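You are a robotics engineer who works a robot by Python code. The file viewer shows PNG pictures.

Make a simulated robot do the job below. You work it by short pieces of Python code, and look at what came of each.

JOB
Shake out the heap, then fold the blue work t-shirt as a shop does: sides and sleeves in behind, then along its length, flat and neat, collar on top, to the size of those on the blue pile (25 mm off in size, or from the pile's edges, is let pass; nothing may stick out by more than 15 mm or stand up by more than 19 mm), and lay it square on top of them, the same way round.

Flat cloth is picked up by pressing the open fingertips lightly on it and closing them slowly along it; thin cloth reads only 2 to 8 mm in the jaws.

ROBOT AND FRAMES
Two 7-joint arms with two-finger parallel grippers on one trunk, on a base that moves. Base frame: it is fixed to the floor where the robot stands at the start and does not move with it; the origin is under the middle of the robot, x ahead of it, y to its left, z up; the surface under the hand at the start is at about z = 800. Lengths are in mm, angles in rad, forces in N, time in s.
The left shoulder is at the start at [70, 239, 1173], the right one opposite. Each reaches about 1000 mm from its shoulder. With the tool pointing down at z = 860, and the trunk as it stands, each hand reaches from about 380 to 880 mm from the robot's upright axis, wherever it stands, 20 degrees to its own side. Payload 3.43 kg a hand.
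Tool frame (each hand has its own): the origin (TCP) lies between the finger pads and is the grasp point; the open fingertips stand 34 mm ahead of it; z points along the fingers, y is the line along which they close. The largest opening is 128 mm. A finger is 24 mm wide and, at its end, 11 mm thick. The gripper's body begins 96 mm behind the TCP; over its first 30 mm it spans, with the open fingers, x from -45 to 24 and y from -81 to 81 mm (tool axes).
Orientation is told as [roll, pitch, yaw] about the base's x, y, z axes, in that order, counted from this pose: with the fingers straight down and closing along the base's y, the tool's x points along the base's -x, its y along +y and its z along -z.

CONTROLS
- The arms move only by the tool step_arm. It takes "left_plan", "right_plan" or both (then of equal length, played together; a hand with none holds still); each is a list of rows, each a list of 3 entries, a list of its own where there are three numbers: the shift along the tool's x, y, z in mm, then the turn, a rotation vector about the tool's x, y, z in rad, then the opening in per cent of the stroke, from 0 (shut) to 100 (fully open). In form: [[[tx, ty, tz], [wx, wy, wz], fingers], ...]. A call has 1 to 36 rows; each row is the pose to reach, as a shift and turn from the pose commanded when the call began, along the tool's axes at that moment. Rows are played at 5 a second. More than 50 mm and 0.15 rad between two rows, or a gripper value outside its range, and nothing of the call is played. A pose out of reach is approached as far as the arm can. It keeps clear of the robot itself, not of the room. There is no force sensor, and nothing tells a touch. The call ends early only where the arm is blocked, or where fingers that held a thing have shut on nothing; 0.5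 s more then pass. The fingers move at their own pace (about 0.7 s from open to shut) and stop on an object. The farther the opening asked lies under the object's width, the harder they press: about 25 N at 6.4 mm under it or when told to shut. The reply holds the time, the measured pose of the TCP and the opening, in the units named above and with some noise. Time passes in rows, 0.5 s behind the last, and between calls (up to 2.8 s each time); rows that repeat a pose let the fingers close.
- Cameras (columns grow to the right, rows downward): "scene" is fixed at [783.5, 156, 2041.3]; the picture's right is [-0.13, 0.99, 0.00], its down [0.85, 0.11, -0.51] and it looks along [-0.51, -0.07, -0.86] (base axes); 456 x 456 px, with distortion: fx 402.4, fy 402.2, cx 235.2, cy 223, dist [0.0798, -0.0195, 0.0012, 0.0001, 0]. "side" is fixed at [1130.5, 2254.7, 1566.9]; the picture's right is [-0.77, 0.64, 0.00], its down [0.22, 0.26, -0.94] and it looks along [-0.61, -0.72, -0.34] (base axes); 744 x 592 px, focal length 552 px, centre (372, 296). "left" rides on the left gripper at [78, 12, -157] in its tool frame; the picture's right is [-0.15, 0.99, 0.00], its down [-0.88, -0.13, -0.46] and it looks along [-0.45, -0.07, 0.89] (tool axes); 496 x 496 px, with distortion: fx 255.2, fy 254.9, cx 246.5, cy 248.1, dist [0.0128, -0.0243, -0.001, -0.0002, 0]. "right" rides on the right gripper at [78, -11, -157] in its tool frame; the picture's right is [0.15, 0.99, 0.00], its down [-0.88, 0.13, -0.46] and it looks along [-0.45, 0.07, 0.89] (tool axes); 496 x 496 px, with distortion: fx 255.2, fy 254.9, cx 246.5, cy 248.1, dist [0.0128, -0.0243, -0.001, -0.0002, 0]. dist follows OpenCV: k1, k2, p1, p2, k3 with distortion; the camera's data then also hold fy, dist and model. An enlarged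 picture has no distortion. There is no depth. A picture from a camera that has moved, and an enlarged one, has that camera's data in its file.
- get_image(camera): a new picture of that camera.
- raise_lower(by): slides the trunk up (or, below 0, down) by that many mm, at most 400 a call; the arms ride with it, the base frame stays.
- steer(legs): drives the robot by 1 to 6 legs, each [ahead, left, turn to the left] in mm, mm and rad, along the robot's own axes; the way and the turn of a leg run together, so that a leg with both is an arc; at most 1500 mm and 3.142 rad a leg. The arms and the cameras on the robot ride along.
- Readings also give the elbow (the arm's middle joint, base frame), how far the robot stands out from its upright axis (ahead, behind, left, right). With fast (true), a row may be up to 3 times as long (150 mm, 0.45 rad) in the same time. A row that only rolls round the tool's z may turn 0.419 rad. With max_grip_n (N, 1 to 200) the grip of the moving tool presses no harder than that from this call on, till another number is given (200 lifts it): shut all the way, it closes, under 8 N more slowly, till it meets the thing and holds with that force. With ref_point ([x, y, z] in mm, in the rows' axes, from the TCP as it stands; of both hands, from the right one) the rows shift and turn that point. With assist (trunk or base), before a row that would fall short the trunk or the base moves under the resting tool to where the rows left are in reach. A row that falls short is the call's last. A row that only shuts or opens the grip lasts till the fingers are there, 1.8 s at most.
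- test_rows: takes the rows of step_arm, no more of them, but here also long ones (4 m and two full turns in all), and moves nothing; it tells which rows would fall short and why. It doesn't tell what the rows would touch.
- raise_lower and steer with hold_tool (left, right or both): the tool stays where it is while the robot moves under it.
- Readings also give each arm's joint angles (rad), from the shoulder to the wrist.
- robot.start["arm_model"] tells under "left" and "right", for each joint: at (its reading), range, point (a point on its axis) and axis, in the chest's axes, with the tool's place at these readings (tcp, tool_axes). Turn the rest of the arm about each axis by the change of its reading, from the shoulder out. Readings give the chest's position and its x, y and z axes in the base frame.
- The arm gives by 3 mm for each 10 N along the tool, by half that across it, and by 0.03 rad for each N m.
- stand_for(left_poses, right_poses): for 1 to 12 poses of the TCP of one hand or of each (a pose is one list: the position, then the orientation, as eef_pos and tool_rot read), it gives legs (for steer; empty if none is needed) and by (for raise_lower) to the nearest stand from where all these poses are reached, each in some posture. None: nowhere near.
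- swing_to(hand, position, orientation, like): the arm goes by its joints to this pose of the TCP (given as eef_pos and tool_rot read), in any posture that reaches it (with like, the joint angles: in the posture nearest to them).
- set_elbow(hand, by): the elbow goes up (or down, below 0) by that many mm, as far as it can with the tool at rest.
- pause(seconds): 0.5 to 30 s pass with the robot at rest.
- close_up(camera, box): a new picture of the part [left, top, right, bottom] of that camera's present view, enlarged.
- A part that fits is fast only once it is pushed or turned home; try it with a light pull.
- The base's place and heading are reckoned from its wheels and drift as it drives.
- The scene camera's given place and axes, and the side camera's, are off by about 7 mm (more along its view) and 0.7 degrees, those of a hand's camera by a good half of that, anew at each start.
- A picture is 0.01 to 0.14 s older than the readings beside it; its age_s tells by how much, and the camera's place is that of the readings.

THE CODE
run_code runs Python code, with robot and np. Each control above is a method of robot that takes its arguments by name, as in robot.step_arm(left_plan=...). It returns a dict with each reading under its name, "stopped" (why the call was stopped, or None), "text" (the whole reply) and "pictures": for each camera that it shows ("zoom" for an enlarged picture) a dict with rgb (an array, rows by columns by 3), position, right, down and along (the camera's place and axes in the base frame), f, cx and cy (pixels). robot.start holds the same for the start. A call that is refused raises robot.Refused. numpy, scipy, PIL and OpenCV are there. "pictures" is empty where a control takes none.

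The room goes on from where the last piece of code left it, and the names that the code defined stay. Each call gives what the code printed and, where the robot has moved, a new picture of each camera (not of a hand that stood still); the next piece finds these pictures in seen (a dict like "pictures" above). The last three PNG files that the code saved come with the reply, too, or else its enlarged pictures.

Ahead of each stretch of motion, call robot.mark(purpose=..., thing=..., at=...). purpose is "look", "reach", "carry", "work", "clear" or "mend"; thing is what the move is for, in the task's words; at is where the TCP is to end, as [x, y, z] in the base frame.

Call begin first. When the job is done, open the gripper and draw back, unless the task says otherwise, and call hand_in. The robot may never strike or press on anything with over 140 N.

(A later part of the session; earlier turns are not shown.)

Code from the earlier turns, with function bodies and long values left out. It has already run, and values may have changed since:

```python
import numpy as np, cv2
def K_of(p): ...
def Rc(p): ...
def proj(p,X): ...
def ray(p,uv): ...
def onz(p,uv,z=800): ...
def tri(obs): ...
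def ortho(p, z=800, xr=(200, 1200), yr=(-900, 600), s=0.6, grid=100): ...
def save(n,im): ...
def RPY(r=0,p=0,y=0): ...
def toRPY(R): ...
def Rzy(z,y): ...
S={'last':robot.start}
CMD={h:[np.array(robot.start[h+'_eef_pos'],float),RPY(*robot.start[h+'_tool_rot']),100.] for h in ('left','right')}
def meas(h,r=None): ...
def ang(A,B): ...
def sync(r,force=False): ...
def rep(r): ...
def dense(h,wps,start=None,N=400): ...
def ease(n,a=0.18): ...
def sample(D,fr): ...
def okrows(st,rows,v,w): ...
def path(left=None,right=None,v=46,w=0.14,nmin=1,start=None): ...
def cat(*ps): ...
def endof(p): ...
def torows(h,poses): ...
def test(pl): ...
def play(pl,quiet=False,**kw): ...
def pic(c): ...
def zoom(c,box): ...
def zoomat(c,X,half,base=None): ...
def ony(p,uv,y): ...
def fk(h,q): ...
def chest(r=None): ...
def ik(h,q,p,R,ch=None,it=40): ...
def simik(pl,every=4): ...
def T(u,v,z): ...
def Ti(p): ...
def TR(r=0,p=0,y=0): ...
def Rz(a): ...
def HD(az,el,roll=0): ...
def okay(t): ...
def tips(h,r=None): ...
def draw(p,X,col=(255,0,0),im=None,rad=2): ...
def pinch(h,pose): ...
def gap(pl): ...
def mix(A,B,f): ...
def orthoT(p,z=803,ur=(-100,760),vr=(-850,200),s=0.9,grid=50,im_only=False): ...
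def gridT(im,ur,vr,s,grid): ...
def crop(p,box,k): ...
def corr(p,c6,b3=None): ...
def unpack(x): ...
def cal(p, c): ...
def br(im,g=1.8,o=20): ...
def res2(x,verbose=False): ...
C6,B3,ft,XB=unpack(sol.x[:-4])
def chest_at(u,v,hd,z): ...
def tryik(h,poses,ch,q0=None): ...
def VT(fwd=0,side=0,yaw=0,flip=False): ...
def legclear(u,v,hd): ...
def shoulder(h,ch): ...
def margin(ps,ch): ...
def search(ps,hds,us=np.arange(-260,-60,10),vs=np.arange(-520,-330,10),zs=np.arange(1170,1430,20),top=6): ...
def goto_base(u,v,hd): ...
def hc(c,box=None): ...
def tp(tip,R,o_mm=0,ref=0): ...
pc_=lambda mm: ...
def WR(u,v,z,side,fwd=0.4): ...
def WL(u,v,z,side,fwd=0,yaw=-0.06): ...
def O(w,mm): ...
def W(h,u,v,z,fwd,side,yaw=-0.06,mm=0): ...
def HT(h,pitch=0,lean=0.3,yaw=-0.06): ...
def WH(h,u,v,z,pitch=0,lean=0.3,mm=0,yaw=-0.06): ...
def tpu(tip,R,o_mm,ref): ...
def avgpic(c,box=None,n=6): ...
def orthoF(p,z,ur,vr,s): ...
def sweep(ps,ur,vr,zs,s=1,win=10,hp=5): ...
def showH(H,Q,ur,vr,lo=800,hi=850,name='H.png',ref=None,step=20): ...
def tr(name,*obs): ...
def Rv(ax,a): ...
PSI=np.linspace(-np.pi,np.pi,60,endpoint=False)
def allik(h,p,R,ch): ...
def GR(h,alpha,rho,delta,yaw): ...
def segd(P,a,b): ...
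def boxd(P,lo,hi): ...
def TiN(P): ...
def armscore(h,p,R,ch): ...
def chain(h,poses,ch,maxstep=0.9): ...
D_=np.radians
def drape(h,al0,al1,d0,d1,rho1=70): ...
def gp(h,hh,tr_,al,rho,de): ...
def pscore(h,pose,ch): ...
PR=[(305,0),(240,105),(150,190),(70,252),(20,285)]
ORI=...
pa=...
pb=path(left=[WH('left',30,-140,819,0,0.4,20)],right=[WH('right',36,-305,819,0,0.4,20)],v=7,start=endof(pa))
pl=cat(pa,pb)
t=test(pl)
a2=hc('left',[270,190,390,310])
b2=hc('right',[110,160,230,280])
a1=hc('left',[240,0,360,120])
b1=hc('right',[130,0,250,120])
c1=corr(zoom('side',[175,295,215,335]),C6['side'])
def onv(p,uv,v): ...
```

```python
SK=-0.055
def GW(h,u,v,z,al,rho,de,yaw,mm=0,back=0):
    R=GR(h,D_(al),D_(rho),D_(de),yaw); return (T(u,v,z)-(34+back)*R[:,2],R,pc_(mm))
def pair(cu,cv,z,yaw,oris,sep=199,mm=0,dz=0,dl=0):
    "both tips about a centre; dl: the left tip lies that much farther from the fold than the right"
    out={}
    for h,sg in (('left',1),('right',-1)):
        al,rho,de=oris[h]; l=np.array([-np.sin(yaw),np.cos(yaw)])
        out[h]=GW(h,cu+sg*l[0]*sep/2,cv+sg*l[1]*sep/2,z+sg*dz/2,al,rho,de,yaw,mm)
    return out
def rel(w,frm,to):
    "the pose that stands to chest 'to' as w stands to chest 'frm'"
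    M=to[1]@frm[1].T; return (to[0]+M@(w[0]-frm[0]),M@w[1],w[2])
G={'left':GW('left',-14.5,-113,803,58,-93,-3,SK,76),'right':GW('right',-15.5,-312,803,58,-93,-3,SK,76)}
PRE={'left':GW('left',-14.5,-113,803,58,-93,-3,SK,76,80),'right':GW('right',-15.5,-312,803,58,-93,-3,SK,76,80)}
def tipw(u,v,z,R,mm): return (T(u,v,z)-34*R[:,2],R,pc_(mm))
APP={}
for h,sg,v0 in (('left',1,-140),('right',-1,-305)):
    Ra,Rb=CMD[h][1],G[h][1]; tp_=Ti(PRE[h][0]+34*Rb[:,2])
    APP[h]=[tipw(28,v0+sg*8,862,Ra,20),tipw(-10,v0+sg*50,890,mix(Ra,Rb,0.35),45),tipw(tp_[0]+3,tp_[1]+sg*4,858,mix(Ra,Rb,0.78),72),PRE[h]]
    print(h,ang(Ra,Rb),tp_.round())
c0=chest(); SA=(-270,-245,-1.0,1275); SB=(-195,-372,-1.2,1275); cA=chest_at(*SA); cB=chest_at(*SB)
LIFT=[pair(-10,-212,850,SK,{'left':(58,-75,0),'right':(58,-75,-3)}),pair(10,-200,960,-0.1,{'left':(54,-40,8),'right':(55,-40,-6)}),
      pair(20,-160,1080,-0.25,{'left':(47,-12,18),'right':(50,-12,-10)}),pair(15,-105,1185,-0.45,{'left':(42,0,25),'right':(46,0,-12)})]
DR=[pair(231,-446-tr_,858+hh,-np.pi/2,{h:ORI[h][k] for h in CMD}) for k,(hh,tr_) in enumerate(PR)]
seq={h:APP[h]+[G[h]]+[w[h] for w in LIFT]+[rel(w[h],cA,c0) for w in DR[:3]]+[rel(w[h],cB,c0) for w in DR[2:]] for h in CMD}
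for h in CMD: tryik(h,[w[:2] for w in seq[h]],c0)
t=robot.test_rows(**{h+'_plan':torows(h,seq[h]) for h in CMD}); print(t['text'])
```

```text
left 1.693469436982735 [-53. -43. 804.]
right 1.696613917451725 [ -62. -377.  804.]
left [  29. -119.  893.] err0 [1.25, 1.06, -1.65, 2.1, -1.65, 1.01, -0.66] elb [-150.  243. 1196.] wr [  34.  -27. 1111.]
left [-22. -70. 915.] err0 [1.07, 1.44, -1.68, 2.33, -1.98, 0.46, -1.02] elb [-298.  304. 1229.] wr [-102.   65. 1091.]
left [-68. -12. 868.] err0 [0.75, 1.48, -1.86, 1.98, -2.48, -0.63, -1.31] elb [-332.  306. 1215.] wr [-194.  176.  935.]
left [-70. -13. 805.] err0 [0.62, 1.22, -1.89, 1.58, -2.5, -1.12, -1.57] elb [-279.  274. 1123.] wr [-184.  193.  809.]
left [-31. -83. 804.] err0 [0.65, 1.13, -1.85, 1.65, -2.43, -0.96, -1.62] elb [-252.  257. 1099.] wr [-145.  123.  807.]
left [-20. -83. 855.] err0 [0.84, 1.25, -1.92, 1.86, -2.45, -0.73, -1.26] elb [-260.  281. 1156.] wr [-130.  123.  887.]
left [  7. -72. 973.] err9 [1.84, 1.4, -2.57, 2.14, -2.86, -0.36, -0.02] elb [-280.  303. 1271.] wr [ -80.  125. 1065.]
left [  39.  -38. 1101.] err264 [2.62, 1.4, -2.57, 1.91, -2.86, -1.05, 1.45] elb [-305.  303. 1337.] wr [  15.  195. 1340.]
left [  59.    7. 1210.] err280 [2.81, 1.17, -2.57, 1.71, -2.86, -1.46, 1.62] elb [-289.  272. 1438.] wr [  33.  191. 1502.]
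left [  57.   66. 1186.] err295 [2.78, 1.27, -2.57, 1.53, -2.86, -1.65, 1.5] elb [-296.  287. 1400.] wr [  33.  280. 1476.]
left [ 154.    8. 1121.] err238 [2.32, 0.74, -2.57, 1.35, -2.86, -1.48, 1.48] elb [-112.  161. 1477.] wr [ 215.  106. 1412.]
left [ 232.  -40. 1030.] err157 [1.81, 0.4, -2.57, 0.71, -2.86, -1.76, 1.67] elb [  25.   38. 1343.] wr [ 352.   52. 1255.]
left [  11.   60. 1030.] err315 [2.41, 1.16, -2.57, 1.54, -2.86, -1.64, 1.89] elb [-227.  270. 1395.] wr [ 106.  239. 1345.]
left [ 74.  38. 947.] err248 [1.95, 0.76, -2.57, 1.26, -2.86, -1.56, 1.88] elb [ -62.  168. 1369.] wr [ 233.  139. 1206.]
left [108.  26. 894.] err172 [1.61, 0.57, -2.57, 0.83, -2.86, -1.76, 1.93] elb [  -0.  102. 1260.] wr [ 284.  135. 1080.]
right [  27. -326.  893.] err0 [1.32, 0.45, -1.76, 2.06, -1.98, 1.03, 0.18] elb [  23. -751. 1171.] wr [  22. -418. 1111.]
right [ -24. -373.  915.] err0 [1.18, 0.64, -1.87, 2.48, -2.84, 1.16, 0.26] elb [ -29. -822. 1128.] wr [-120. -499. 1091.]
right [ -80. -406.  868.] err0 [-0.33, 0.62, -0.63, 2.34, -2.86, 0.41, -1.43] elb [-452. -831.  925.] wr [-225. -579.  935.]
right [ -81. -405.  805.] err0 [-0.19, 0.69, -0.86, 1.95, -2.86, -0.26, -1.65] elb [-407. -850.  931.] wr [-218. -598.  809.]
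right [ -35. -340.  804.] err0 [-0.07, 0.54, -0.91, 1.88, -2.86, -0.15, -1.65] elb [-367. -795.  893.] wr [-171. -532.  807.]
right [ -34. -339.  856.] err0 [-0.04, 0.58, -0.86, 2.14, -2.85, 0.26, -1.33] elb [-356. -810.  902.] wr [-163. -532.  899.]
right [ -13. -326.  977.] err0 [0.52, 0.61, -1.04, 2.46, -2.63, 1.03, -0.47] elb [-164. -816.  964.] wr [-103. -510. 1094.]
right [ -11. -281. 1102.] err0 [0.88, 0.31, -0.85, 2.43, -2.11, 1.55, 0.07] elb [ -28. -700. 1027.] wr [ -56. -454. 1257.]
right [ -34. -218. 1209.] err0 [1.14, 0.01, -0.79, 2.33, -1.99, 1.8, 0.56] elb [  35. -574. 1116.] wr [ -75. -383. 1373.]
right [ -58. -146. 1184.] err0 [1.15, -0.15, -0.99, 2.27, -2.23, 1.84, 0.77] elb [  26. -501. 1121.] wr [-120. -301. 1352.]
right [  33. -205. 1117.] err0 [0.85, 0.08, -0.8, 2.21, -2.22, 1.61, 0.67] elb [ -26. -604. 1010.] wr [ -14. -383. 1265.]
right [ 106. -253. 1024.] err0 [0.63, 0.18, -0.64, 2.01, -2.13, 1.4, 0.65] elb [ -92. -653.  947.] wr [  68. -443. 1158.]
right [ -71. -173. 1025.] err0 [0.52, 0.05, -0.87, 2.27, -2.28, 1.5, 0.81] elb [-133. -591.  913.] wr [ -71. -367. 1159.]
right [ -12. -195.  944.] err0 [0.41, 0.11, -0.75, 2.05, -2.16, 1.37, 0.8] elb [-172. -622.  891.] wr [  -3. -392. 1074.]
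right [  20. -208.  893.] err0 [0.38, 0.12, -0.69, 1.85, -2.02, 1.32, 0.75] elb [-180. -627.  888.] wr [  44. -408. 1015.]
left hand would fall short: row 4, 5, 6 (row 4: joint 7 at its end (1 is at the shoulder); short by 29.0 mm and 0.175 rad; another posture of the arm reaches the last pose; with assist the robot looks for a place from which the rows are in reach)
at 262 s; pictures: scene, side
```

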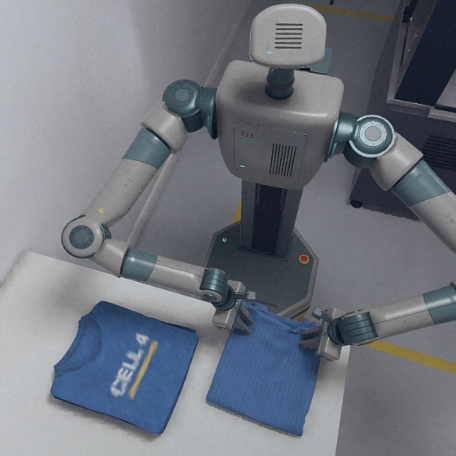

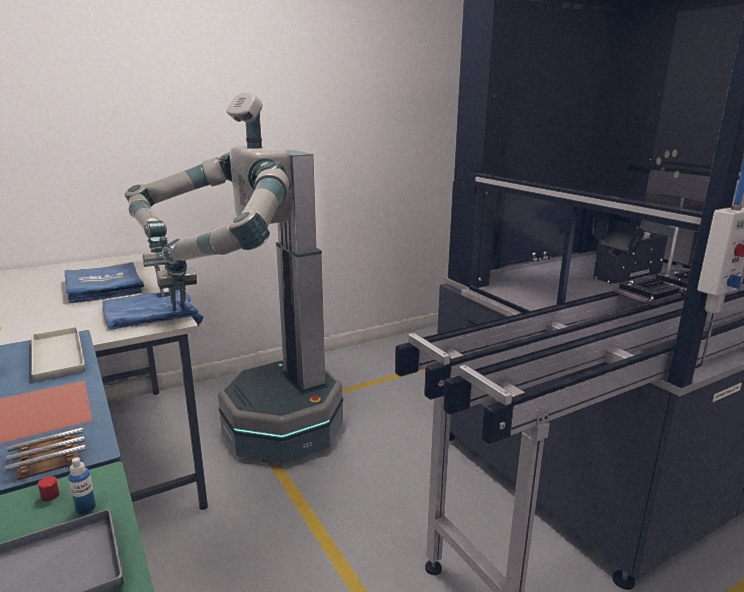

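```python
def mkseq(gl,gr,cp,extra=0):
    G={'left':GW('left',-14.5,-113,803,*gl,SK,76),'right':GW('right',-15.5,-312,803,*gr,SK,76)}
    PRE={'left':GW('left',-14.5,-113,803,*gl,SK,76,70),'right':GW('right',-15.5,-312,803,*gr,SK,76,70)}
    APP={}
    for h,sg,v0 in (('left',1,-140),('right',-1,-305)):
        Ra,Rb=CMD[h][1],G[h][1]; tp_=Ti(PRE[h][0]+34*Rb[:,2])
        APP[h]=[tipw(28,v0+sg*8,862,Ra,20),tipw(-10,v0+sg*50,890,mix(Ra,Rb,0.35),45),tipw(tp_[0]+3,tp_[1]+sg*4,tp_[2]+50,mix(Ra,Rb,0.78),72),PRE[h]]
    sq={h:[rel(w,cp,c0) for w in APP[h]+[G[h]]+[w[h] for w in LIFT]]+[rel(w[h],cA,c0) for w in DR[:3]]+[rel(w[h],cB,c0) for w in DR[2:]] for h in CMD}
    return G,PRE,APP,sq
def rt(sq): 
    return robot.test_rows(**{h+'_plan':torows(h,sq[h]) for h in sq})['text'][:260]
for gl in [(58,-93,-3),(58,-85,-3),(58,-90,-15),(45,-93,-3),(45,-85,-10),(50,-80,-12),(58,-80,-15)]:
    print(gl,rt(mkseq(gl,(58,-93,-3),c0)[3]))
for st in [(-435,-357,0,1175),(-435,-250,0,1275),(-435,-200,0,1275),(-435,-250,0,1175),(-435,-357,0.2,1275),(-380,-300,0,1275)]:
    print(st,rt(mkseq((58,-93,-3),(58,-93,-3),chest_at(*st))[3]))
r_=allik('left',*G['left'][:2],c0)
print(np.c_[r_[0][1],TiN(r_[1]).round()][::2])
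```

```text
(58, -93, -3) left hand would fall short: row 8, 9, 10, 11, 12, 13, 14, 15 (row 8: joint 3, 5 at its end (1 is at the shoulder); short by 138.0 mm and 0.524 rad; another posture of the arm reaches the last pose; with assist the robot looks for a place from which the rows ar
(58, -85, -3) left hand would fall short: row 4, 5 (row 4: joint 7 at its end (1 is at the shoulder); short by 7.0 mm and 0.052 rad; another posture of the arm reaches the last pose; with assist the robot looks for a place from which the rows are in reach)
(58, -90, -15) left hand would fall short: row 4, 5, 6 (row 4: joint 7 at its end (1 is at the shoulder); short by 17.0 mm and 0.105 rad; another posture of the arm reaches the last pose; with assist the robot looks for a place from which the rows are in reach)
(45, -93, -3) left hand would fall short: row 8, 9, 10, 11, 12, 13, 14, 15 (row 8: joint 3, 5 at its end (1 is at the shoulder); short by 138.0 mm and 0.524 rad; another posture of the arm reaches the last pose; with assist the robot looks for a place from which the rows ar
(45, -85, -10) left hand would fall short: row 4, 5 (row 4: joint 7 at its end (1 is at the shoulder); short by 13.0 mm and 0.07 rad; another posture of the arm reaches the last pose; with assist the robot looks for a place from which the rows are in reach)
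(50, -80, -12) every row is in reach
(58, -80, -15) every row is in reach
(-435, -357, 0, 1175) right hand would fall short: row 2, 3, 4, 5, 6, 7, 8 (row 2: joint 4 at its end (1 is at the shoulder); short by 18.0 mm and 0.14 rad; another posture of the arm reaches the last pose; with assist the robot looks for a place from which the rows are in reach)
(-435, -250, 0, 1275) right hand would fall short: row 3, 8, 9, 10, 11 (row 3: joint 4, 5 at its end (1 is at the shoulder); short by 71.0 mm and 0.681 rad; another posture of the arm reaches the last pose; with assist the robot looks for a place from which the rows are in reach)
(-435, -200, 0, 1275) right hand would fall short: row 8, 9, 10, 11 (row 8: joint 4 at its end (1 is at the shoulder); short by 90.0 mm and 0.349 rad; another posture of the arm reaches the last pose; with assist the robot looks for a place from which the rows are in reach)
(-435, -250, 0, 1175) left hand would fall short: row 2, 3, 4 (row 2: joint 4 at its end (1 is at the shoulder); short by 19.0 mm and 0.157 rad; another posture of the arm reaches the last pose; with assist the robot looks for a place from which the rows are in reach)
right hand wo
(-435, -357, 0.2, 1275) left hand would fall short: row 4, 5, 6 (row 4: joint 7 at its end (1 is at the shoulder); short by 26.0 mm and 0.157 rad; another posture of the arm reaches the last pose; with assist the robot looks for a place from which the rows are in reach)
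right hand wo
(-380, -300, 0, 1275) left hand would fall short: row 2, 8, 9, 10, 11, 12, 13, 14, 15 (row 2: joint 4 at its end (1 is at the shoulder); short by 7.0 mm and 0.052 rad; another posture of the arm reaches the last pose; with assist the robot looks for a place from which the rows are 
[[   0.71   -0.23    1.93    1.65   -3.02    2.68    2.19 -103.   -183.    943.  ]
 [   0.57   -0.27    1.73    1.65   -2.59    2.62    2.53 -146.   -197.    916.  ]
 [   0.43   -0.28    1.54    1.65   -2.27    2.51    2.76 -192.   -200.    891.  ]
 [   0.29   -0.26    1.34    1.65   -2.04    2.37    2.91 -241.   -194.    871.  ]
 [   0.16   -0.22    1.15    1.65   -1.86    2.21    2.99 -289.   -178.    856.  ]
 [   0.04   -0.15    0.97    1.65   -1.71    2.04    3.03 -335.   -153.    847.  ]
 [  -0.07   -0.06    0.8     1.65   -1.59    1.88    3.05 -376.   -120.    844.  ]
 [  -0.16    0.04    0.64    1.65   -1.46    1.71    3.04 -411.    -81.    848.  ]
 [  -0.23    0.16    0.49    1.65   -1.34    1.54    3.01 -438.    -36.    858.  ]
 [  -0.29    0.28    0.34    1.65   -1.21    1.38    2.96 -457.     11.    873.  ]
 [  -0.32    0.41    0.19    1.65   -1.07    1.22    2.89 -465.     59.    894.  ]
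 [  -0.34    0.55    0.04    1.65   -0.91    1.08    2.79 -463.    106.    919.  ]
 [  -0.33    0.68   -0.12    1.65   -0.71    0.96    2.65 -452.    149.    947.  ]
 [  -0.3     0.82   -0.31    1.65   -0.48    0.86    2.47 -430.    187.    977.  ]
 [  -0.21    0.94   -0.54    1.65   -0.21    0.81    2.26 -400.    218.   1007.  ]
 [  -0.05    1.05   -0.83    1.65    0.08    0.8     2.02 -363.    241.   1037.  ]
 [   0.2     1.12   -1.2     1.65    0.36    0.83    1.8  -320.    255.   1064.  ]
 [   0.51    1.14   -1.65    1.65    0.61    0.91    1.6  -273.    259.   1089.  ]
 [   0.81    1.1    -2.08    1.65    0.82    1.02    1.44 -225.    252.   1109.  ]
 [   1.03    1.01   -2.43    1.65    1.      1.16    1.33 -177.    236.   1124.  ]
 [   1.16    0.9    -2.69    1.65    1.15    1.31    1.24 -131.    211.   1133.  ]
 [   1.23    0.77   -2.9     1.65    1.28    1.46    1.18  -89.    178.   1136.  ]
 [   1.25    0.64   -3.08    1.65    1.41    1.63    1.14  -54.    139.   1132.  ]
 [   1.25    0.5     3.05    1.65    1.53    1.8     1.13  -27.     95.   1122.  ]
 [   1.22    0.37    2.9     1.65    1.65    1.97    1.13   -9.     47.   1107.  ]
 [   1.18    0.24    2.75    1.65    1.79    2.13    1.16   -1.     -1.   1086.  ]
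 [   1.12    0.11    2.6     1.65    1.95    2.3     1.22   -2.    -47.   1061.  ]
 [   1.04    0.      2.45    1.65    2.16    2.45    1.33  -14.    -91.   1033.  ]
 [   0.94   -0.09    2.29    1.65    2.43    2.57    1.52  -35.   -129.   1003.  ]
 [   0.83   -0.17    2.11    1.65    2.81    2.66    1.82  -65.   -160.    973.  ]]
at 262 s; pictures: scene, side
```

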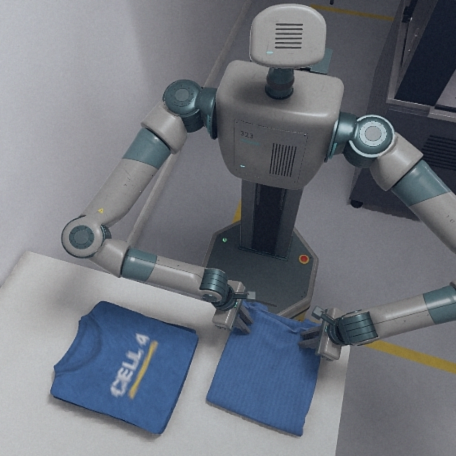

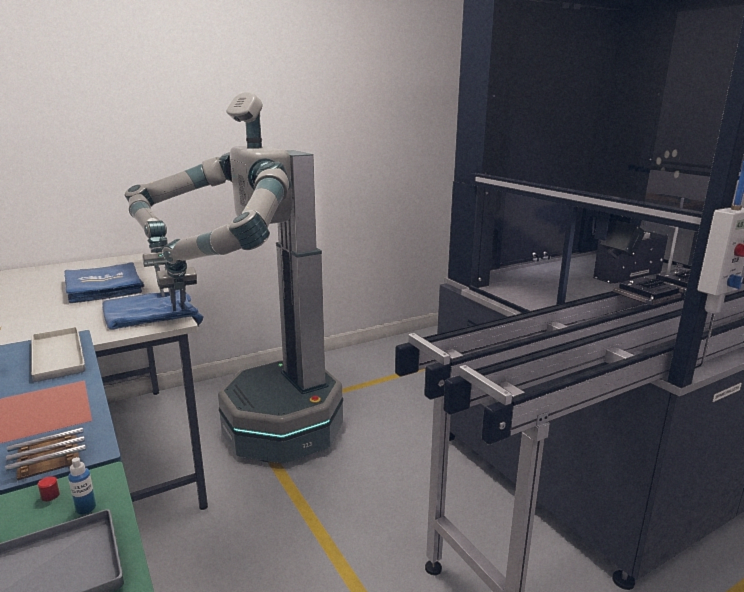

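```python
FL={'left':True,'right':False}
def GW(h,u,v,z,al,rho,de,yaw,mm=0,back=0):
    R=GR(h,D_(al),D_(rho),D_(de),yaw)
    if FL[h]: R=R@Rz(np.pi)
    return (T(u,v,z)-(34+back)*R[:,2],R,pc_(mm))
def build(gl=(58,-92,-5),gr=(58,-92,-5),back=70):
    G={'left':GW('left',-14.5,-113,803,*gl,SK,76),'right':GW('right',-15.5,-312,803,*gr,SK,76)}
    PRE={'left':GW('left',-14.5,-113,803,*gl,SK,76,back),'right':GW('right',-15.5,-312,803,*gr,SK,76,back)}
    APP={}
    for h,sg,v0 in (('left',1,-140),('right',-1,-305)):
        Ra,Rb=CMD[h][1],G[h][1]; tp_=Ti(PRE[h][0]+34*Rb[:,2])
        Rm=GW(h,0,0,0,MID[h],-90,-25,SK)[1]
        APP[h]=[tipw(28,v0+sg*8,862,Ra,20),tipw(-5,v0+sg*50,890,mix(Ra,Rm,0.5),45),tipw(tp_[0]+8,tp_[1]+sg*4,tp_[2]+52,Rm,72),PRE[h]]
    LIFT=[pair(-10,-212,850,SK,{'left':(58,-75,0),'right':(58,-75,-3)}),pair(10,-200,960,-0.1,{'left':(54,-40,8),'right':(55,-40,-6)}),
      pair(20,-160,1080,-0.25,{'left':(47,-12,18),'right':(50,-12,-10)}),pair(15,-105,1185,-0.45,{'left':(42,0,25),'right':(46,0,-12)})]
    DR=[pair(231,-446-tr_,858+hh,-np.pi/2,{h:ORI[h][k] for h in CMD}) for k,(hh,tr_) in enumerate(PR)]
    sq={h:APP[h]+[G[h]]+[w[h] for w in LIFT]+[rel(w[h],cA,c0) for w in DR[:3]]+[rel(w[h],cB,c0) for w in DR[2:]] for h in CMD}
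    return G,PRE,APP,LIFT,DR,sq
MID={'left':85,'right':62}
G,PRE,APP,LIFT,DR,sq=build(); print(rt(sq))
def densetry(h,wps,n=6):
    q=np.array(S['last'][h+'_joint angles']); a=CMD[h]
    for k,b in enumerate(wps):
        for f in np.linspace(0,1,n+1)[1:]:
            q,e,pts=ik(h,q,a[0]+f*(b[0]-a[0]),mix(a[1],b[1],f),c0,it=30)
        print(h,k+1,'err%.0f'%e,q.round(2).tolist(),'elb',Ti(pts[3]).round()); a=b
for h in CMD: densetry(h,sq[h])
r_=allik('right',*G['right'][:2],c0)
print(np.c_[r_[0][1],TiN(r_[1]).round()][20:44:2])
```

```text
left hand would fall short: row 9, 10, 11, 12, 13, 14, 15 (row 9: joint 6, 7 at its end (1 is at the shoulder); short by 15.0 mm and 0.785 rad; another posture of the arm reaches the last pose; with assist the robot looks for a place from which the rows are in
left 1 err0 [1.25, 1.06, -1.65, 2.1, -1.65, 1.02, -0.66] elb [-150.  243. 1196.]
left 2 err0 [1.14, 1.25, -1.59, 1.92, -1.0, 0.97, -0.58] elb [-221.  280. 1203.]
left 3 err0 [0.86, 1.37, -1.62, 1.77, -0.37, 0.87, -0.59] elb [-285.  296. 1195.]
left 4 err0 [0.34, 1.25, -1.48, 1.63, 0.48, 0.97, -1.45] elb [-316.  279. 1117.]
left 5 err0 [0.38, 1.16, -1.46, 1.69, 0.51, 0.82, -1.47] elb [-295.  262. 1087.]
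left 6 err0 [0.52, 1.27, -1.52, 1.86, 0.51, 0.66, -1.11] elb [-293.  283. 1137.]
left 7 err0 [1.2, 1.47, -1.85, 2.14, -0.15, 0.36, 0.38] elb [-309.  306. 1239.]
left 8 err0 [1.75, 1.47, -1.84, 2.08, -0.85, 0.88, 1.84] elb [-298.  306. 1279.]
left 9 err0 [1.96, 1.32, -1.73, 1.82, -0.78, 1.4, 2.05] elb [-246.  292. 1320.]
left 10 err0 [1.93, 1.37, -1.75, 1.71, -0.81, 1.51, 1.9] elb [-261.  297. 1310.]
left 11 err0 [1.79, 0.98, -1.85, 1.36, -0.76, 1.57, 1.98] elb [-114.  225. 1323.]
left 12 err0 [1.59, 0.56, -1.93, 0.74, -0.71, 1.79, 1.98] elb [   8.   87. 1271.]
left 13 err0 [1.76, 1.28, -2.0, 1.69, -0.83, 1.5, 2.31] elb [-221.  285. 1289.]
left 14 err0 [1.56, 0.96, -2.06, 1.28, -0.69, 1.56, 2.29] elb [-104.  220. 1255.]
left 15 err0 [1.39, 0.72, -2.07, 0.87, -0.59, 1.75, 2.24] elb [ -41.  148. 1196.]
right 1 err0 [1.32, 0.45, -1.76, 2.06, -1.98, 1.03, 0.18] elb [  23. -751. 1171.]
right 2 err0 [1.23, 0.63, -1.91, 2.47, -2.86, 1.13, 0.04] elb [ -23. -821. 1141.]
right 3 err0 [-0.07, 0.75, -0.82, 2.36, -2.86, 0.52, -1.63] elb [-362. -870.  944.]
right 4 err0 [-0.19, 0.68, -0.85, 1.99, -2.86, -0.17, -1.65] elb [-405. -846.  927.]
right 5 err0 [-0.07, 0.54, -0.89, 1.91, -2.86, -0.08, -1.65] elb [-369. -796.  894.]
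right 6 err0 [-0.04, 0.58, -0.86, 2.14, -2.86, 0.26, -1.33] elb [-356. -810.  902.]
right 7 err0 [0.45, 0.57, -0.96, 2.46, -2.59, 1.07, -0.55] elb [-181. -804.  946.]
right 8 err0 [0.83, 0.26, -0.79, 2.43, -2.12, 1.62, 0.03] elb [ -37. -683. 1009.]
right 9 err0 [1.11, -0.02, -0.75, 2.33, -2.01, 1.85, 0.54] elb [  28. -561. 1104.]
right 10 err0 [1.12, -0.18, -0.96, 2.27, -2.26, 1.88, 0.74] elb [  18. -491. 1109.]
right 11 err0 [0.81, 0.04, -0.75, 2.21, -2.24, 1.66, 0.63] elb [ -36. -588.  998.]
right 12 err0 [0.6, 0.14, -0.58, 2.01, -2.16, 1.46, 0.61] elb [-102. -634.  936.]
right 13 err0 [0.47, 0.01, -0.83, 2.27, -2.3, 1.56, 0.76] elb [-149. -574.  903.]
right 14 err0 [0.37, 0.07, -0.69, 2.05, -2.18, 1.44, 0.75] elb [-187. -603.  883.]
right 15 err0 [0.34, 0.07, -0.62, 1.85, -2.06, 1.39, 0.71] elb [-194. -607.  880.]
[[   0.96    0.48   -2.38    1.91    1.82    1.17    0.55  -56.   -769.   1029.  ]
 [   0.83    0.57   -2.17    1.91    1.75    0.99    0.5  -100.   -803.   1006.  ]
 [   0.66    0.64   -1.93    1.91    1.68    0.8     0.47 -149.   -826.    982.  ]
 [   0.48    0.68   -1.67    1.91    1.6     0.62    0.45 -203.   -838.    958.  ]
 [   0.28    0.67   -1.4     1.91    1.49    0.43    0.46 -258.   -837.    934.  ]
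 [   0.1     0.63   -1.15    1.91    1.31    0.24    0.56 -312.   -823.    913.  ]
 [  -0.06    0.55   -0.92    1.91    0.5     0.09    1.27 -364.   -798.    895.  ]
 [  -0.18    0.45   -0.71    1.91   -1.13    0.17    2.82 -410.   -763.    881.  ]
 [  -0.28    0.33   -0.53    1.91   -1.43    0.35    3.03 -448.   -718.    871.  ]
 [  -0.34    0.19   -0.37    1.91   -1.56    0.54    3.07 -477.   -666.    866.  ]
 [  -0.39    0.04   -0.22    1.91   -1.64    0.72    3.06 -496.   -609.    866.  ]
 [  -0.41   -0.11   -0.07    1.91   -1.72    0.91    3.03 -504.   -550.    871.  ]]
at 262 s; pictures: scene, side
```

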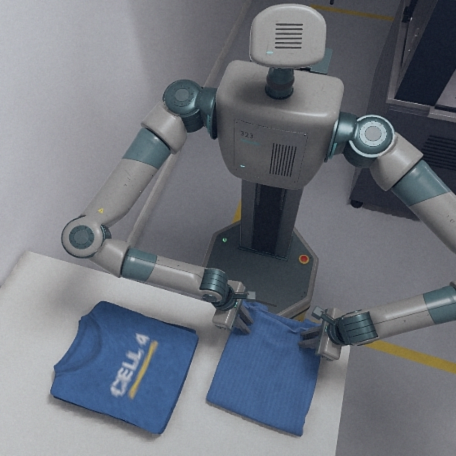

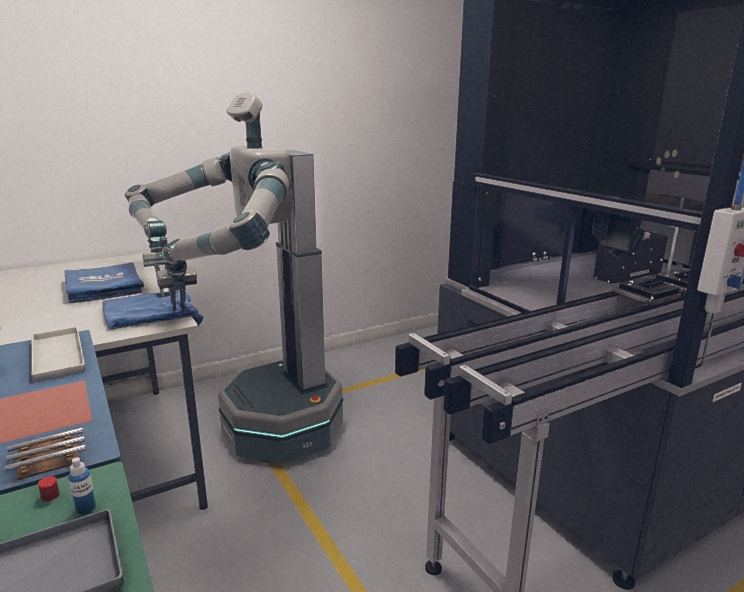

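```python
def mklift(dl=-12,fw=60,al=58):
    return [pair(-8,-212,850,SK,{'left':(58,-76,-8),'right':(58,-76,-3)}),pair(fw*0.6,-195,950,-0.1,{'left':(al,-42,dl),'right':(56,-42,-6)}),
      pair(fw,-160,1070,-0.22,{'left':(al-4,-12,dl+6),'right':(52,-12,-10)}),pair(fw-10,-120,1185,-0.40,{'left':(46,0,14),'right':(47,0,-12)})]
def full(L,APP,G,DR):
    return {h:APP[h]+[G[h]]+[w[h] for w in L]+[rel(w[h],cA,c0) for w in DR[:3]]+[rel(w[h],cB,c0) for w in DR[2:]] for h in CMD}
def dbl(sq):
    out={}
    for h in sq:
        a=CMD[h]; o=[]
        for b in sq[h]: o+=[((a[0]+b[0])/2,mix(a[1],b[1],0.5),b[2]),b]; a=b
        out[h]=o
    return out
for dl,fw,al in [(-12,60,58),(-20,60,58),(-5,60,58),(-12,20,58),(-12,100,58),(-12,60,66),(0,100,58)]:
    sq=full(mklift(dl,fw,al),APP,G,DR); print(dl,fw,al,'|',rt(sq)[:110],'|',rt(dbl(sq))[:110])
sq=full(mklift(-15,70,60),APP,G,DR)
for h in CMD: densetry(h,sq[h][:11])
```

```text
-12 60 58 | left hand would fall short: row 10, 11, 12, 13, 14, 15 (row 10: joint 6, 7 at its end (1 is at the shoulder);  | left hand would fall short: row 20, 21, 22, 23, 24, 25, 26, 27, 28, 29, 30 (row 20: joint 6, 7 at its end (1 i
-20 60 58 | left hand would fall short: row 10, 11, 12, 13, 14, 15 (row 10: joint 6, 7 at its end (1 is at the shoulder);  | left hand would fall short: row 20, 21, 22, 23, 24, 25, 26, 27, 28, 29, 30 (row 20: joint 6, 7 at its end (1 i
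-5 60 58 | left hand would fall short: row 10, 11, 12, 13, 14, 15 (row 10: joint 6, 7 at its end (1 is at the shoulder);  | left hand would fall short: row 20, 21, 22, 23, 24, 25, 26, 27, 28, 29, 30 (row 20: joint 6, 7 at its end (1 i
-12 20 58 | left hand would fall short: row 10, 11, 12, 13, 14, 15 (row 10: joint 6, 7 at its end (1 is at the shoulder);  | left hand would fall short: row 20, 21, 22, 23, 24, 25, 26, 27, 28, 29, 30 (row 20: joint 6, 7 at its end (1 i
-12 100 58 | left hand would fall short: row 10, 11, 12, 13, 14, 15 (row 10: joint 6, 7 at its end (1 is at the shoulder);  | left hand would fall short: row 20, 21, 22, 23, 24, 25, 26, 27, 28, 29, 30 (row 20: joint 6, 7 at its end (1 i
-12 60 66 | left hand would fall short: row 10, 11, 12, 13, 14, 15 (row 10: joint 6, 7 at its end (1 is at the shoulder);  | left hand would fall short: row 20, 21, 22, 23, 24, 25, 26, 27, 28, 29, 30 (row 20: joint 6, 7 at its end (1 i
0 100 58 | left hand would fall short: row 10, 11, 12, 13, 14, 15 (row 10: joint 6, 7 at its end (1 is at the shoulder);  | left hand would fall short: row 20, 21, 22, 23, 24, 25, 26, 27, 28, 29, 30 (row 20: joint 6, 7 at its end (1 i
left 1 err0 [1.25, 1.06, -1.65, 2.1, -1.65, 1.02, -0.66] elb [-150.  243. 1196.]
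left 2 err0 [1.14, 1.25, -1.59, 1.92, -1.0, 0.97, -0.58] elb [-221.  280. 1203.]
left 3 err0 [0.86, 1.37, -1.62, 1.77, -0.37, 0.87, -0.59] elb [-285.  296. 1195.]
left 4 err0 [0.34, 1.25, -1.48, 1.63, 0.48, 0.97, -1.45] elb [-316.  279. 1117.]
left 5 err0 [0.38, 1.16, -1.46, 1.69, 0.51, 0.82, -1.47] elb [-295.  262. 1087.]
left 6 err0 [0.59, 1.3, -1.55, 1.92, 0.43, 0.52, -1.09] elb [-292.  288. 1154.]
left 7 err0 [1.59, 1.27, -2.12, 1.89, -0.45, 0.7, 0.55] elb [-221.  286. 1259.]
left 8 err0 [1.91, 1.1, -2.19, 1.61, -0.41, 1.23, 1.15] elb [-163.  255. 1327.]
left 9 err0 [2.24, 1.12, -2.26, 1.61, -0.5, 1.36, 1.67] elb [-195.  258. 1389.]
left 10 err0 [2.38, 1.31, -2.33, 1.71, -0.7, 1.41, 1.8] elb [-266.  292. 1355.]
left 11 err0 [2.06, 0.89, -2.34, 1.36, -0.51, 1.43, 1.79] elb [-109.  204. 1390.]
right 1 err0 [1.32, 0.45, -1.76, 2.06, -1.98, 1.03, 0.18] elb [  23. -751. 1171.]
right 2 err0 [1.23, 0.63, -1.91, 2.47, -2.86, 1.13, 0.04] elb [ -23. -821. 1141.]
right 3 err0 [-0.07, 0.75, -0.82, 2.36, -2.86, 0.52, -1.63] elb [-362. -870.  944.]
right 4 err0 [-0.19, 0.68, -0.85, 1.99, -2.86, -0.17, -1.65] elb [-405. -846.  927.]
right 5 err0 [-0.07, 0.54, -0.89, 1.91, -2.86, -0.08, -1.65] elb [-369. -796.  894.]
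right 6 err0 [-0.04, 0.58, -0.86, 2.13, -2.86, 0.25, -1.34] elb [-356. -809.  901.]
right 7 err0 [0.52, 0.59, -1.01, 2.36, -2.58, 0.94, -0.58] elb [-164. -812.  961.]
right 8 err0 [0.89, 0.38, -0.85, 2.26, -2.03, 1.38, -0.12] elb [ -33. -728. 1035.]
right 9 err0 [1.16, 0.15, -0.79, 2.22, -1.9, 1.63, 0.38] elb [  37. -635. 1126.]
right 10 err0 [1.21, -0.12, -1.03, 2.27, -2.21, 1.78, 0.82] elb [  35. -513. 1139.]
right 11 err0 [0.92, 0.14, -0.87, 2.21, -2.19, 1.52, 0.73] elb [ -12. -626. 1031.]
at 262 s; pictures: scene, side
```

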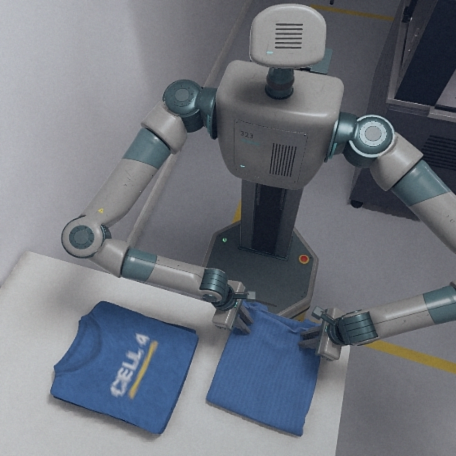

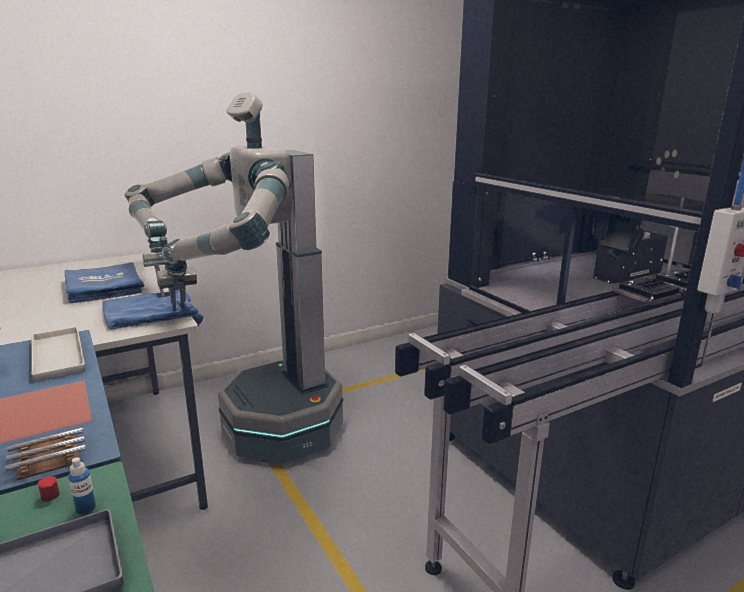

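```python
sq=full(mklift(-12,60,58),APP,G,DR)
for k in (4,6,7,8,9,11,14):
    r_=allik('left',*sq['left'][k][:2],c0); ok=(r_[3][1]>-0.6)
    print('row',k+1); print(np.c_[r_[0][1],TiN(r_[1]).round(),PSI][ok][::3])
```

```text
5    2.31   -0.36   56.   -174.   1293.     -3.14]
 [   1.42   -0.23    1.48    1.7     1.62    2.57   -0.38   52.   -179.   1212.     -2.83]
 [   0.7     0.35    0.35    1.7    -1.52    2.43    1.99  -92.     45.    989.     -1.36]
 [   0.64    0.56    0.14    1.7    -1.37    2.18    1.95 -129.    115.   1004.     -1.05]
 [   0.64    0.77   -0.1     1.7    -1.23    1.93    1.87 -161.    179.   1043.     -0.73]
 [   0.71    0.97   -0.39    1.7    -1.08    1.69    1.76 -183.    230.   1102.     -0.42]
 [   0.96    1.14   -0.84    1.7    -0.9     1.47    1.62 -195.    263.   1175.     -0.1 ]
 [   1.47    1.22   -1.55    1.7    -0.69    1.29    1.43 -194.    275.   1255.      0.21]
 [   1.99    1.15   -2.27    1.7    -0.43    1.15    1.2  -181.    265.   1335.      0.52]
 [   2.25    0.98   -2.73    1.7    -0.13    1.08    0.92 -158.    233.   1406.      0.84]
 [   2.33    0.78   -3.03    1.7     0.19    1.09    0.63 -125.    183.   1461.      1.15]
 [   2.33    0.57    3.02    1.7     0.48    1.17    0.36  -87.    120.   1495.      1.47]
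 [   2.28    0.37    2.81    1.7     0.73    1.32    0.13  -48.     50.   1506.      1.78]
 [   2.18    0.18    2.6     1.7     0.94    1.51   -0.04  -10.    -20.   1490.      2.09]
 [   2.06    0.01    2.37    1.7     1.11    1.74   -0.18   21.    -84.   1451.      2.41]
 [   1.89   -0.12    2.13    1.7     1.26    1.98   -0.28   44.   -135.   1392.      2.72]
 [   1.7    -0.21    1.86    1.7     1.4     2.23   -0.35   55.   -168.   1319.      3.04]]
row 9
[[   1.86   -0.2     1.69    1.65    1.28    2.3    -0.02   42.   -165.   1390.     -3.14]
 [   1.65   -0.19    1.41    1.65    1.4     2.54   -0.11   57.   -163.   1313.     -2.83]
 [   0.95    0.56    0.15    1.65   -1.32    2.39    2.44  -59.    117.   1090.     -1.15]
 [   0.94    0.76   -0.09    1.65   -1.2     2.14    2.34 -100.    179.   1116.     -0.84]
 [   1.02    0.96   -0.38    1.65   -1.07    1.91    2.22 -139.    228.   1164.     -0.52]
 [   1.24    1.13   -0.82    1.65   -0.92    1.7     2.08 -170.    261.   1229.     -0.21]
 [   1.73    1.21   -1.51    1.65   -0.74    1.51    1.91 -193.    274.   1304.      0.1 ]
 [   2.24    1.15   -2.22    1.65   -0.52    1.36    1.7  -203.    264.   1381.      0.42]
 [   2.51    0.99   -2.7     1.65   -0.28    1.26    1.46 -201.    235.   1455.      0.73]
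 [   2.6     0.79   -3.01    1.65   -0.      1.23    1.2  -186.    187.   1516.      1.05]
 [   2.6     0.59    3.03    1.65    0.27    1.26    0.93 -160.    127.   1560.      1.36]
 [   2.55    0.39    2.82    1.65    0.52    1.36    0.69 -125.     59.   1581.      1.68]
 [   2.46    0.21    2.6     1.65    0.73    1.51    0.48  -85.     -9.   1578.      1.99]
 [   2.34    0.04    2.38    1.65    0.91    1.69    0.31  -44.    -71.   1552.      2.3 ]
 [   2.18   -0.09    2.14    1.65    1.06    1.91    0.17   -6.   -121.   1504.      2.62]
 [   1.99   -0.17    1.87    1.65    1.2     2.14    0.05   26.   -154.   1439.      2.93]]
row 10
[[   1.87   -0.09    1.68    1.71    1.23    2.15   -0.08   43.   -117.   1396.     -3.14]
 [   1.66   -0.09    1.42    1.71    1.35    2.4    -0.17   59.   -116.   1316.     -2.83]
 [   0.89    0.57    0.35    1.71   -1.42    2.58    2.45  -78.    127.   1074.     -1.26]
 [   0.82    0.77    0.16    1.71   -1.31    2.32    2.37 -129.    189.   1091.     -0.94]
 [   0.8     0.98   -0.06    1.71   -1.19    2.07    2.27 -178.    240.   1131.     -0.63]
 [   0.9     1.19   -0.39    1.71   -1.06    1.84    2.15 -219.    277.   1192.     -0.31]
 [   1.38    1.35   -1.08    1.71   -0.91    1.62    2.   -249.    295.   1265.      0.  ]
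 [   2.32    1.33   -2.23    1.71   -0.73    1.43    1.82 -265.    294.   1345.      0.31]
 [   2.69    1.16   -2.82    1.71   -0.5     1.28    1.6  -265.    272.   1424.      0.63]
 [   2.77    0.95   -3.12    1.71   -0.24    1.18    1.35 -249.    232.   1494.      0.94]
 [   2.74    0.74    2.95    1.71    0.05    1.16    1.06 -219.    178.   1548.      1.26]
 [   2.67    0.54    2.76    1.71    0.33    1.21    0.79 -177.    116.   1580.      1.57]
 [   2.56    0.35    2.57    1.71    0.58    1.32    0.54 -128.     51.   1588.      1.88]
 [   2.42    0.19    2.37    1.71    0.79    1.49    0.34  -77.    -11.   1571.      2.2 ]
 [   2.26    0.05    2.16    1.71    0.96    1.69    0.17  -28.    -62.   1530.      2.51]
 [   2.08   -0.04    1.92    1.71    1.11    1.91    0.03   13.    -99.   1470.      2.83]]
row 12
[[   1.55   -0.07    1.78    0.74    1.54    2.13    1.2    60.   -108.   1256.     -3.14]
 [   1.45   -0.07    1.47    0.74    1.84    2.25    1.22   58.   -110.   1223.     -2.83]
 [   1.35   -0.05    1.17    0.74    2.18    2.37    1.29   52.   -102.   1192.     -2.51]
 [   1.27    0.      0.87    0.74    2.57    2.45    1.42   45.    -85.   1164.     -2.2 ]
 [   1.2     0.08    0.58    0.74    3.      2.5     1.61   37.    -61.   1144.     -1.88]
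 [   1.16    0.17    0.28    0.74   -2.83    2.49    1.82   28.    -31.   1133.     -1.57]
 [   1.14    0.27   -0.01    0.74   -2.41    2.42    1.99   19.      1.   1132.     -1.26]
 [   1.16    0.37   -0.32    0.74   -2.04    2.32    2.1    12.     31.   1141.     -0.94]
 [   1.21    0.46   -0.63    0.74   -1.72    2.2     2.15    6.     58.   1159.     -0.63]
 [   1.29    0.53   -0.97    0.74   -1.43    2.08    2.15    3.     78.   1185.     -0.31]
 [   1.4     0.57   -1.32    0.74   -1.16    1.96    2.11    3.     90.   1216.      0.  ]
 [   1.52    0.57   -1.69    0.74   -0.89    1.85    2.04    6.     91.   1248.      0.31]
 [   1.63    0.55   -2.04    0.74   -0.63    1.77    1.95   11.     83.   1280.      0.63]
 [   1.72    0.49   -2.39    0.74   -0.36    1.71    1.84   18.     66.   1307.      0.94]
 [   1.78    0.4    -2.71    0.74   -0.08    1.68    1.71   27.     42.   1327.      1.26]
 [   1.81    0.31   -3.02    0.74    0.19    1.69    1.59   36.     13.   1338.      1.57]
 [   1.81    0.21    2.97    0.74    0.46    1.73    1.47   44.    -19.   1339.      1.88]
 [   1.78    0.11    2.67    0.74    0.73    1.8     1.36   52.    -50.   1330.      2.2 ]
 [   1.72    0.03    2.38    0.74    1.      1.89    1.28   57.    -76.   1312.      2.51]
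 [   1.64   -0.03    2.08    0.74    1.27    2.01    1.22   60.    -97.   1286.      2.83]]
row 15
[[   1.3     0.01    1.84    0.86    1.42    2.15    1.34   40.    -74.   1151.     -3.14]
 [   1.19   -0.      1.54    0.86    1.7     2.3     1.34   28.    -79.   1113.     -2.83]
 [   1.07    0.02    1.25    0.86    2.02    2.44    1.4    10.    -73.   1078.     -2.51]
 [   0.97    0.07    0.97    0.86    2.42    2.55    1.55   -9.    -55.   1047.     -2.2 ]
 [   0.81    0.29    0.31    0.86   -2.67    2.6     2.18  -55.     17.   1014.     -1.47]
 [   0.79    0.4     0.03    0.86   -2.23    2.5     2.38  -69.     54.   1018.     -1.15]
 [   0.8     0.52   -0.27    0.86   -1.87    2.38    2.48  -79.     89.   1034.     -0.84]
 [   0.86    0.62   -0.6     0.86   -1.57    2.23    2.51  -82.    120.   1060.     -0.52]
 [   0.96    0.71   -0.95    0.86   -1.31    2.09    2.49  -79.    143.   1093.     -0.21]
 [   1.11    0.75   -1.34    0.86   -1.05    1.95    2.43  -70.    155.   1129.      0.1 ]
 [   1.27    0.76   -1.74    0.86   -0.8     1.84    2.33  -55.    156.   1167.      0.42]
 [   1.41    0.72   -2.13    0.86   -0.55    1.74    2.22  -37.    146.   1201.      0.73]
 [   1.52    0.64   -2.49    0.86   -0.29    1.68    2.08  -17.    125.   1228.      1.05]
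 [   1.59    0.53   -2.82    0.86   -0.03    1.66    1.94    3.     96.   1247.      1.36]
 [   1.61    0.42   -3.12    0.86    0.24    1.68    1.79   21.     61.   1254.      1.68]
 [   1.59    0.3     2.87    0.86    0.5     1.73    1.66   36.     24.   1249.      1.99]
 [   1.55    0.2     2.59    0.86    0.75    1.81    1.54   45.    -12.   1234.      2.3 ]
 [   1.47    0.11    2.31    0.86    1.      1.93    1.44   49.    -42.   1208.      2.62]
 [   1.38    0.04    2.03    0.86    1.25    2.06    1.37   46.    -65.   1175.      2.93]]
at 262 s; pictures: none, as the robot has not moved
```

```python
import re
def probe(sq,h,k):
    out=[]
    for sg in (1,-1):
        w=sq[h][k]; ex=[(w[0],w[1]@Rz(sg*0.4*i),w[2]) for i in range(1,13)]
        tx=robot.test_rows(**{h+'_plan':torows(h,sq[h][:k+1]+ex)})['text']
        m=re.search(r'\(row (\d+): ([^;]*);',tx)
        out.append((round(sg*0.4*(int(m.group(1))-k-1),1),m.group(2)[:22]) if m else 'free')
    return out
for k in range(0,10): print(k+1,probe(sq,'left',k))
print(robot.test_rows(left_plan=torows('left',sq['left']))['text'])
```

```text
1 [(2.8, 'joint 7 at its end (1 '), (-3.2, 'joint 7 at its end (1 ')]
2 [(2.8, 'joint 7 at its end (1 '), (-2.4, 'joint 7 at its end (1 ')]
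3 [(3.6, 'joint 6, 7 at its end '), (-1.6, 'joint 7 at its end (1 ')]
4 [(3.2, 'joint 6, 7 at its end '), 'free']
5 [(3.2, 'joint 7 at its end (1 '), 'free']
6 [(3.6, 'joint 7 at its end (1 '), 'free']
7 [(4.4, 'joint 7 at its end (1 '), (-0.8, 'joint 7 at its end (1 ')]
8 ['free', (-0.4, 'joint 6, 7 at its end ')]
9 ['free', (-0.4, 'joint 6, 7 at its end ')]
10 [(0.0, 'joint 6, 7 at its end '), (-0.0, 'joint 6, 7 at its end ')]
left hand would fall short: row 10, 11, 12, 13, 14, 15 (row 10: joint 6, 7 at its end (1 is at the shoulder); short by 14.0 mm and 0.96 rad; another posture of the arm reaches the last pose; with assist the robot looks for a place from which the rows are in reach)
at 262 s; pictures: scene, side
```

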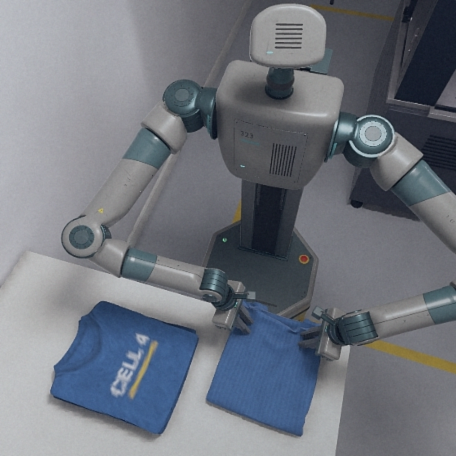

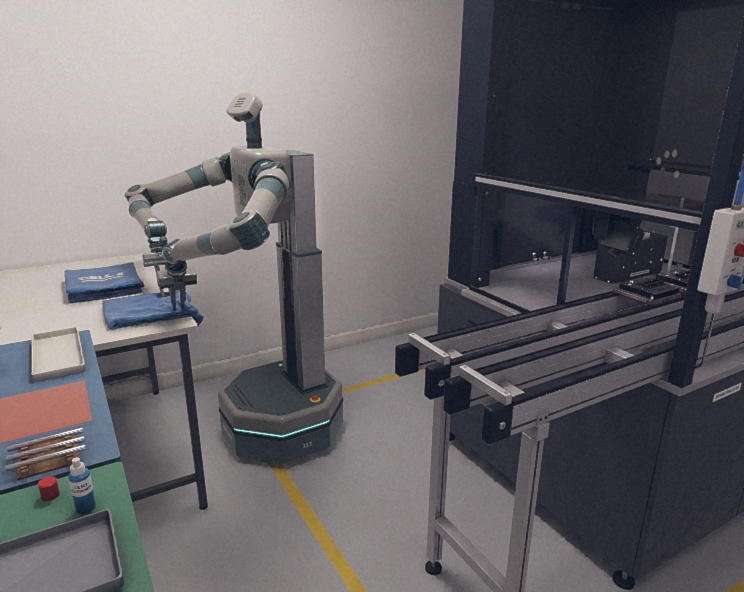

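```python
FL={'left':False,'right':False}
for gl,gr,mid,lf in [((58,-80,-15),(58,-80,-15),(85,62),(-12,60,58)),((58,-80,-15),(58,-90,-8),(85,62),(-12,60,58)),((58,-84,-15),(58,-84,-15),(85,62),(-12,60,58)),((58,-88,-15),(58,-88,-15),(85,62),(-12,60,58)),
              ((58,-76,-15),(58,-84,-15),(85,62),(-12,60,58)),((58,-80,-15),(58,-84,-12),(70,58),(-5,40,56)),((52,-80,-15),(52,-84,-12),(85,62),(-12,60,52)),((64,-80,-15),(64,-84,-12),(85,62),(-12,60,62)),((58,-80,-8),(58,-80,-8),(85,62),(-12,60,58))]:
    MID={'left':mid[0],'right':mid[1]}
    G,PRE,APP,LIFT,DR,_=build(gl,gr)
    L=mklift(*lf); L[0]=pair(-8,-212,850,SK,{'left':(gl[0],-68,gl[2]),'right':(gr[0],-70,gr[2])})
    sq=full(L,APP,G,DR); print(gl,gr,mid,lf,'|',rt(sq)[:130],'|',rt(dbl(sq))[:130])
```

```text
(58, -80, -15) (58, -80, -15) (85, 62) (-12, 60, 58) | every row is in reach | every row is in reach
(58, -80, -15) (58, -90, -8) (85, 62) (-12, 60, 58) | every row is in reach | every row is in reach
(58, -84, -15) (58, -84, -15) (85, 62) (-12, 60, 58) | left hand would fall short: row 4, 5 (row 4: joint 7 at its end (1 is at the shoulder); short by 8.0 mm and 0.052 rad; another pos | left hand would fall short: row 8, 9, 10 (row 8: joint 7 at its end (1 is at the shoulder); short by 8.0 mm and 0.07 rad; another 
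(58, -88, -15) (58, -88, -15) (85, 62) (-12, 60, 58) | left hand would fall short: row 4, 5 (row 4: joint 7 at its end (1 is at the shoulder); short by 31.0 mm and 0.262 rad; another po | left hand would fall short: row 8, 9, 10 (row 8: joint 6, 7 at its end (1 is at the shoulder); short by 33.0 mm and 0.262 rad; ano
(58, -76, -15) (58, -84, -15) (85, 62) (-12, 60, 58) | every row is in reach | every row is in reach
(58, -80, -15) (58, -84, -12) (70, 58) (-5, 40, 56) | every row is in reach | every row is in reach
(52, -80, -15) (52, -84, -12) (85, 62) (-12, 60, 52) | every row is in reach | every row is in reach
(64, -80, -15) (64, -84, -12) (85, 62) (-12, 60, 62) | every row is in reach | every row is in reach
(58, -80, -8) (58, -80, -8) (85, 62) (-12, 60, 58) | every row is in reach | every row is in reach
at 262 s; pictures: scene, side
```

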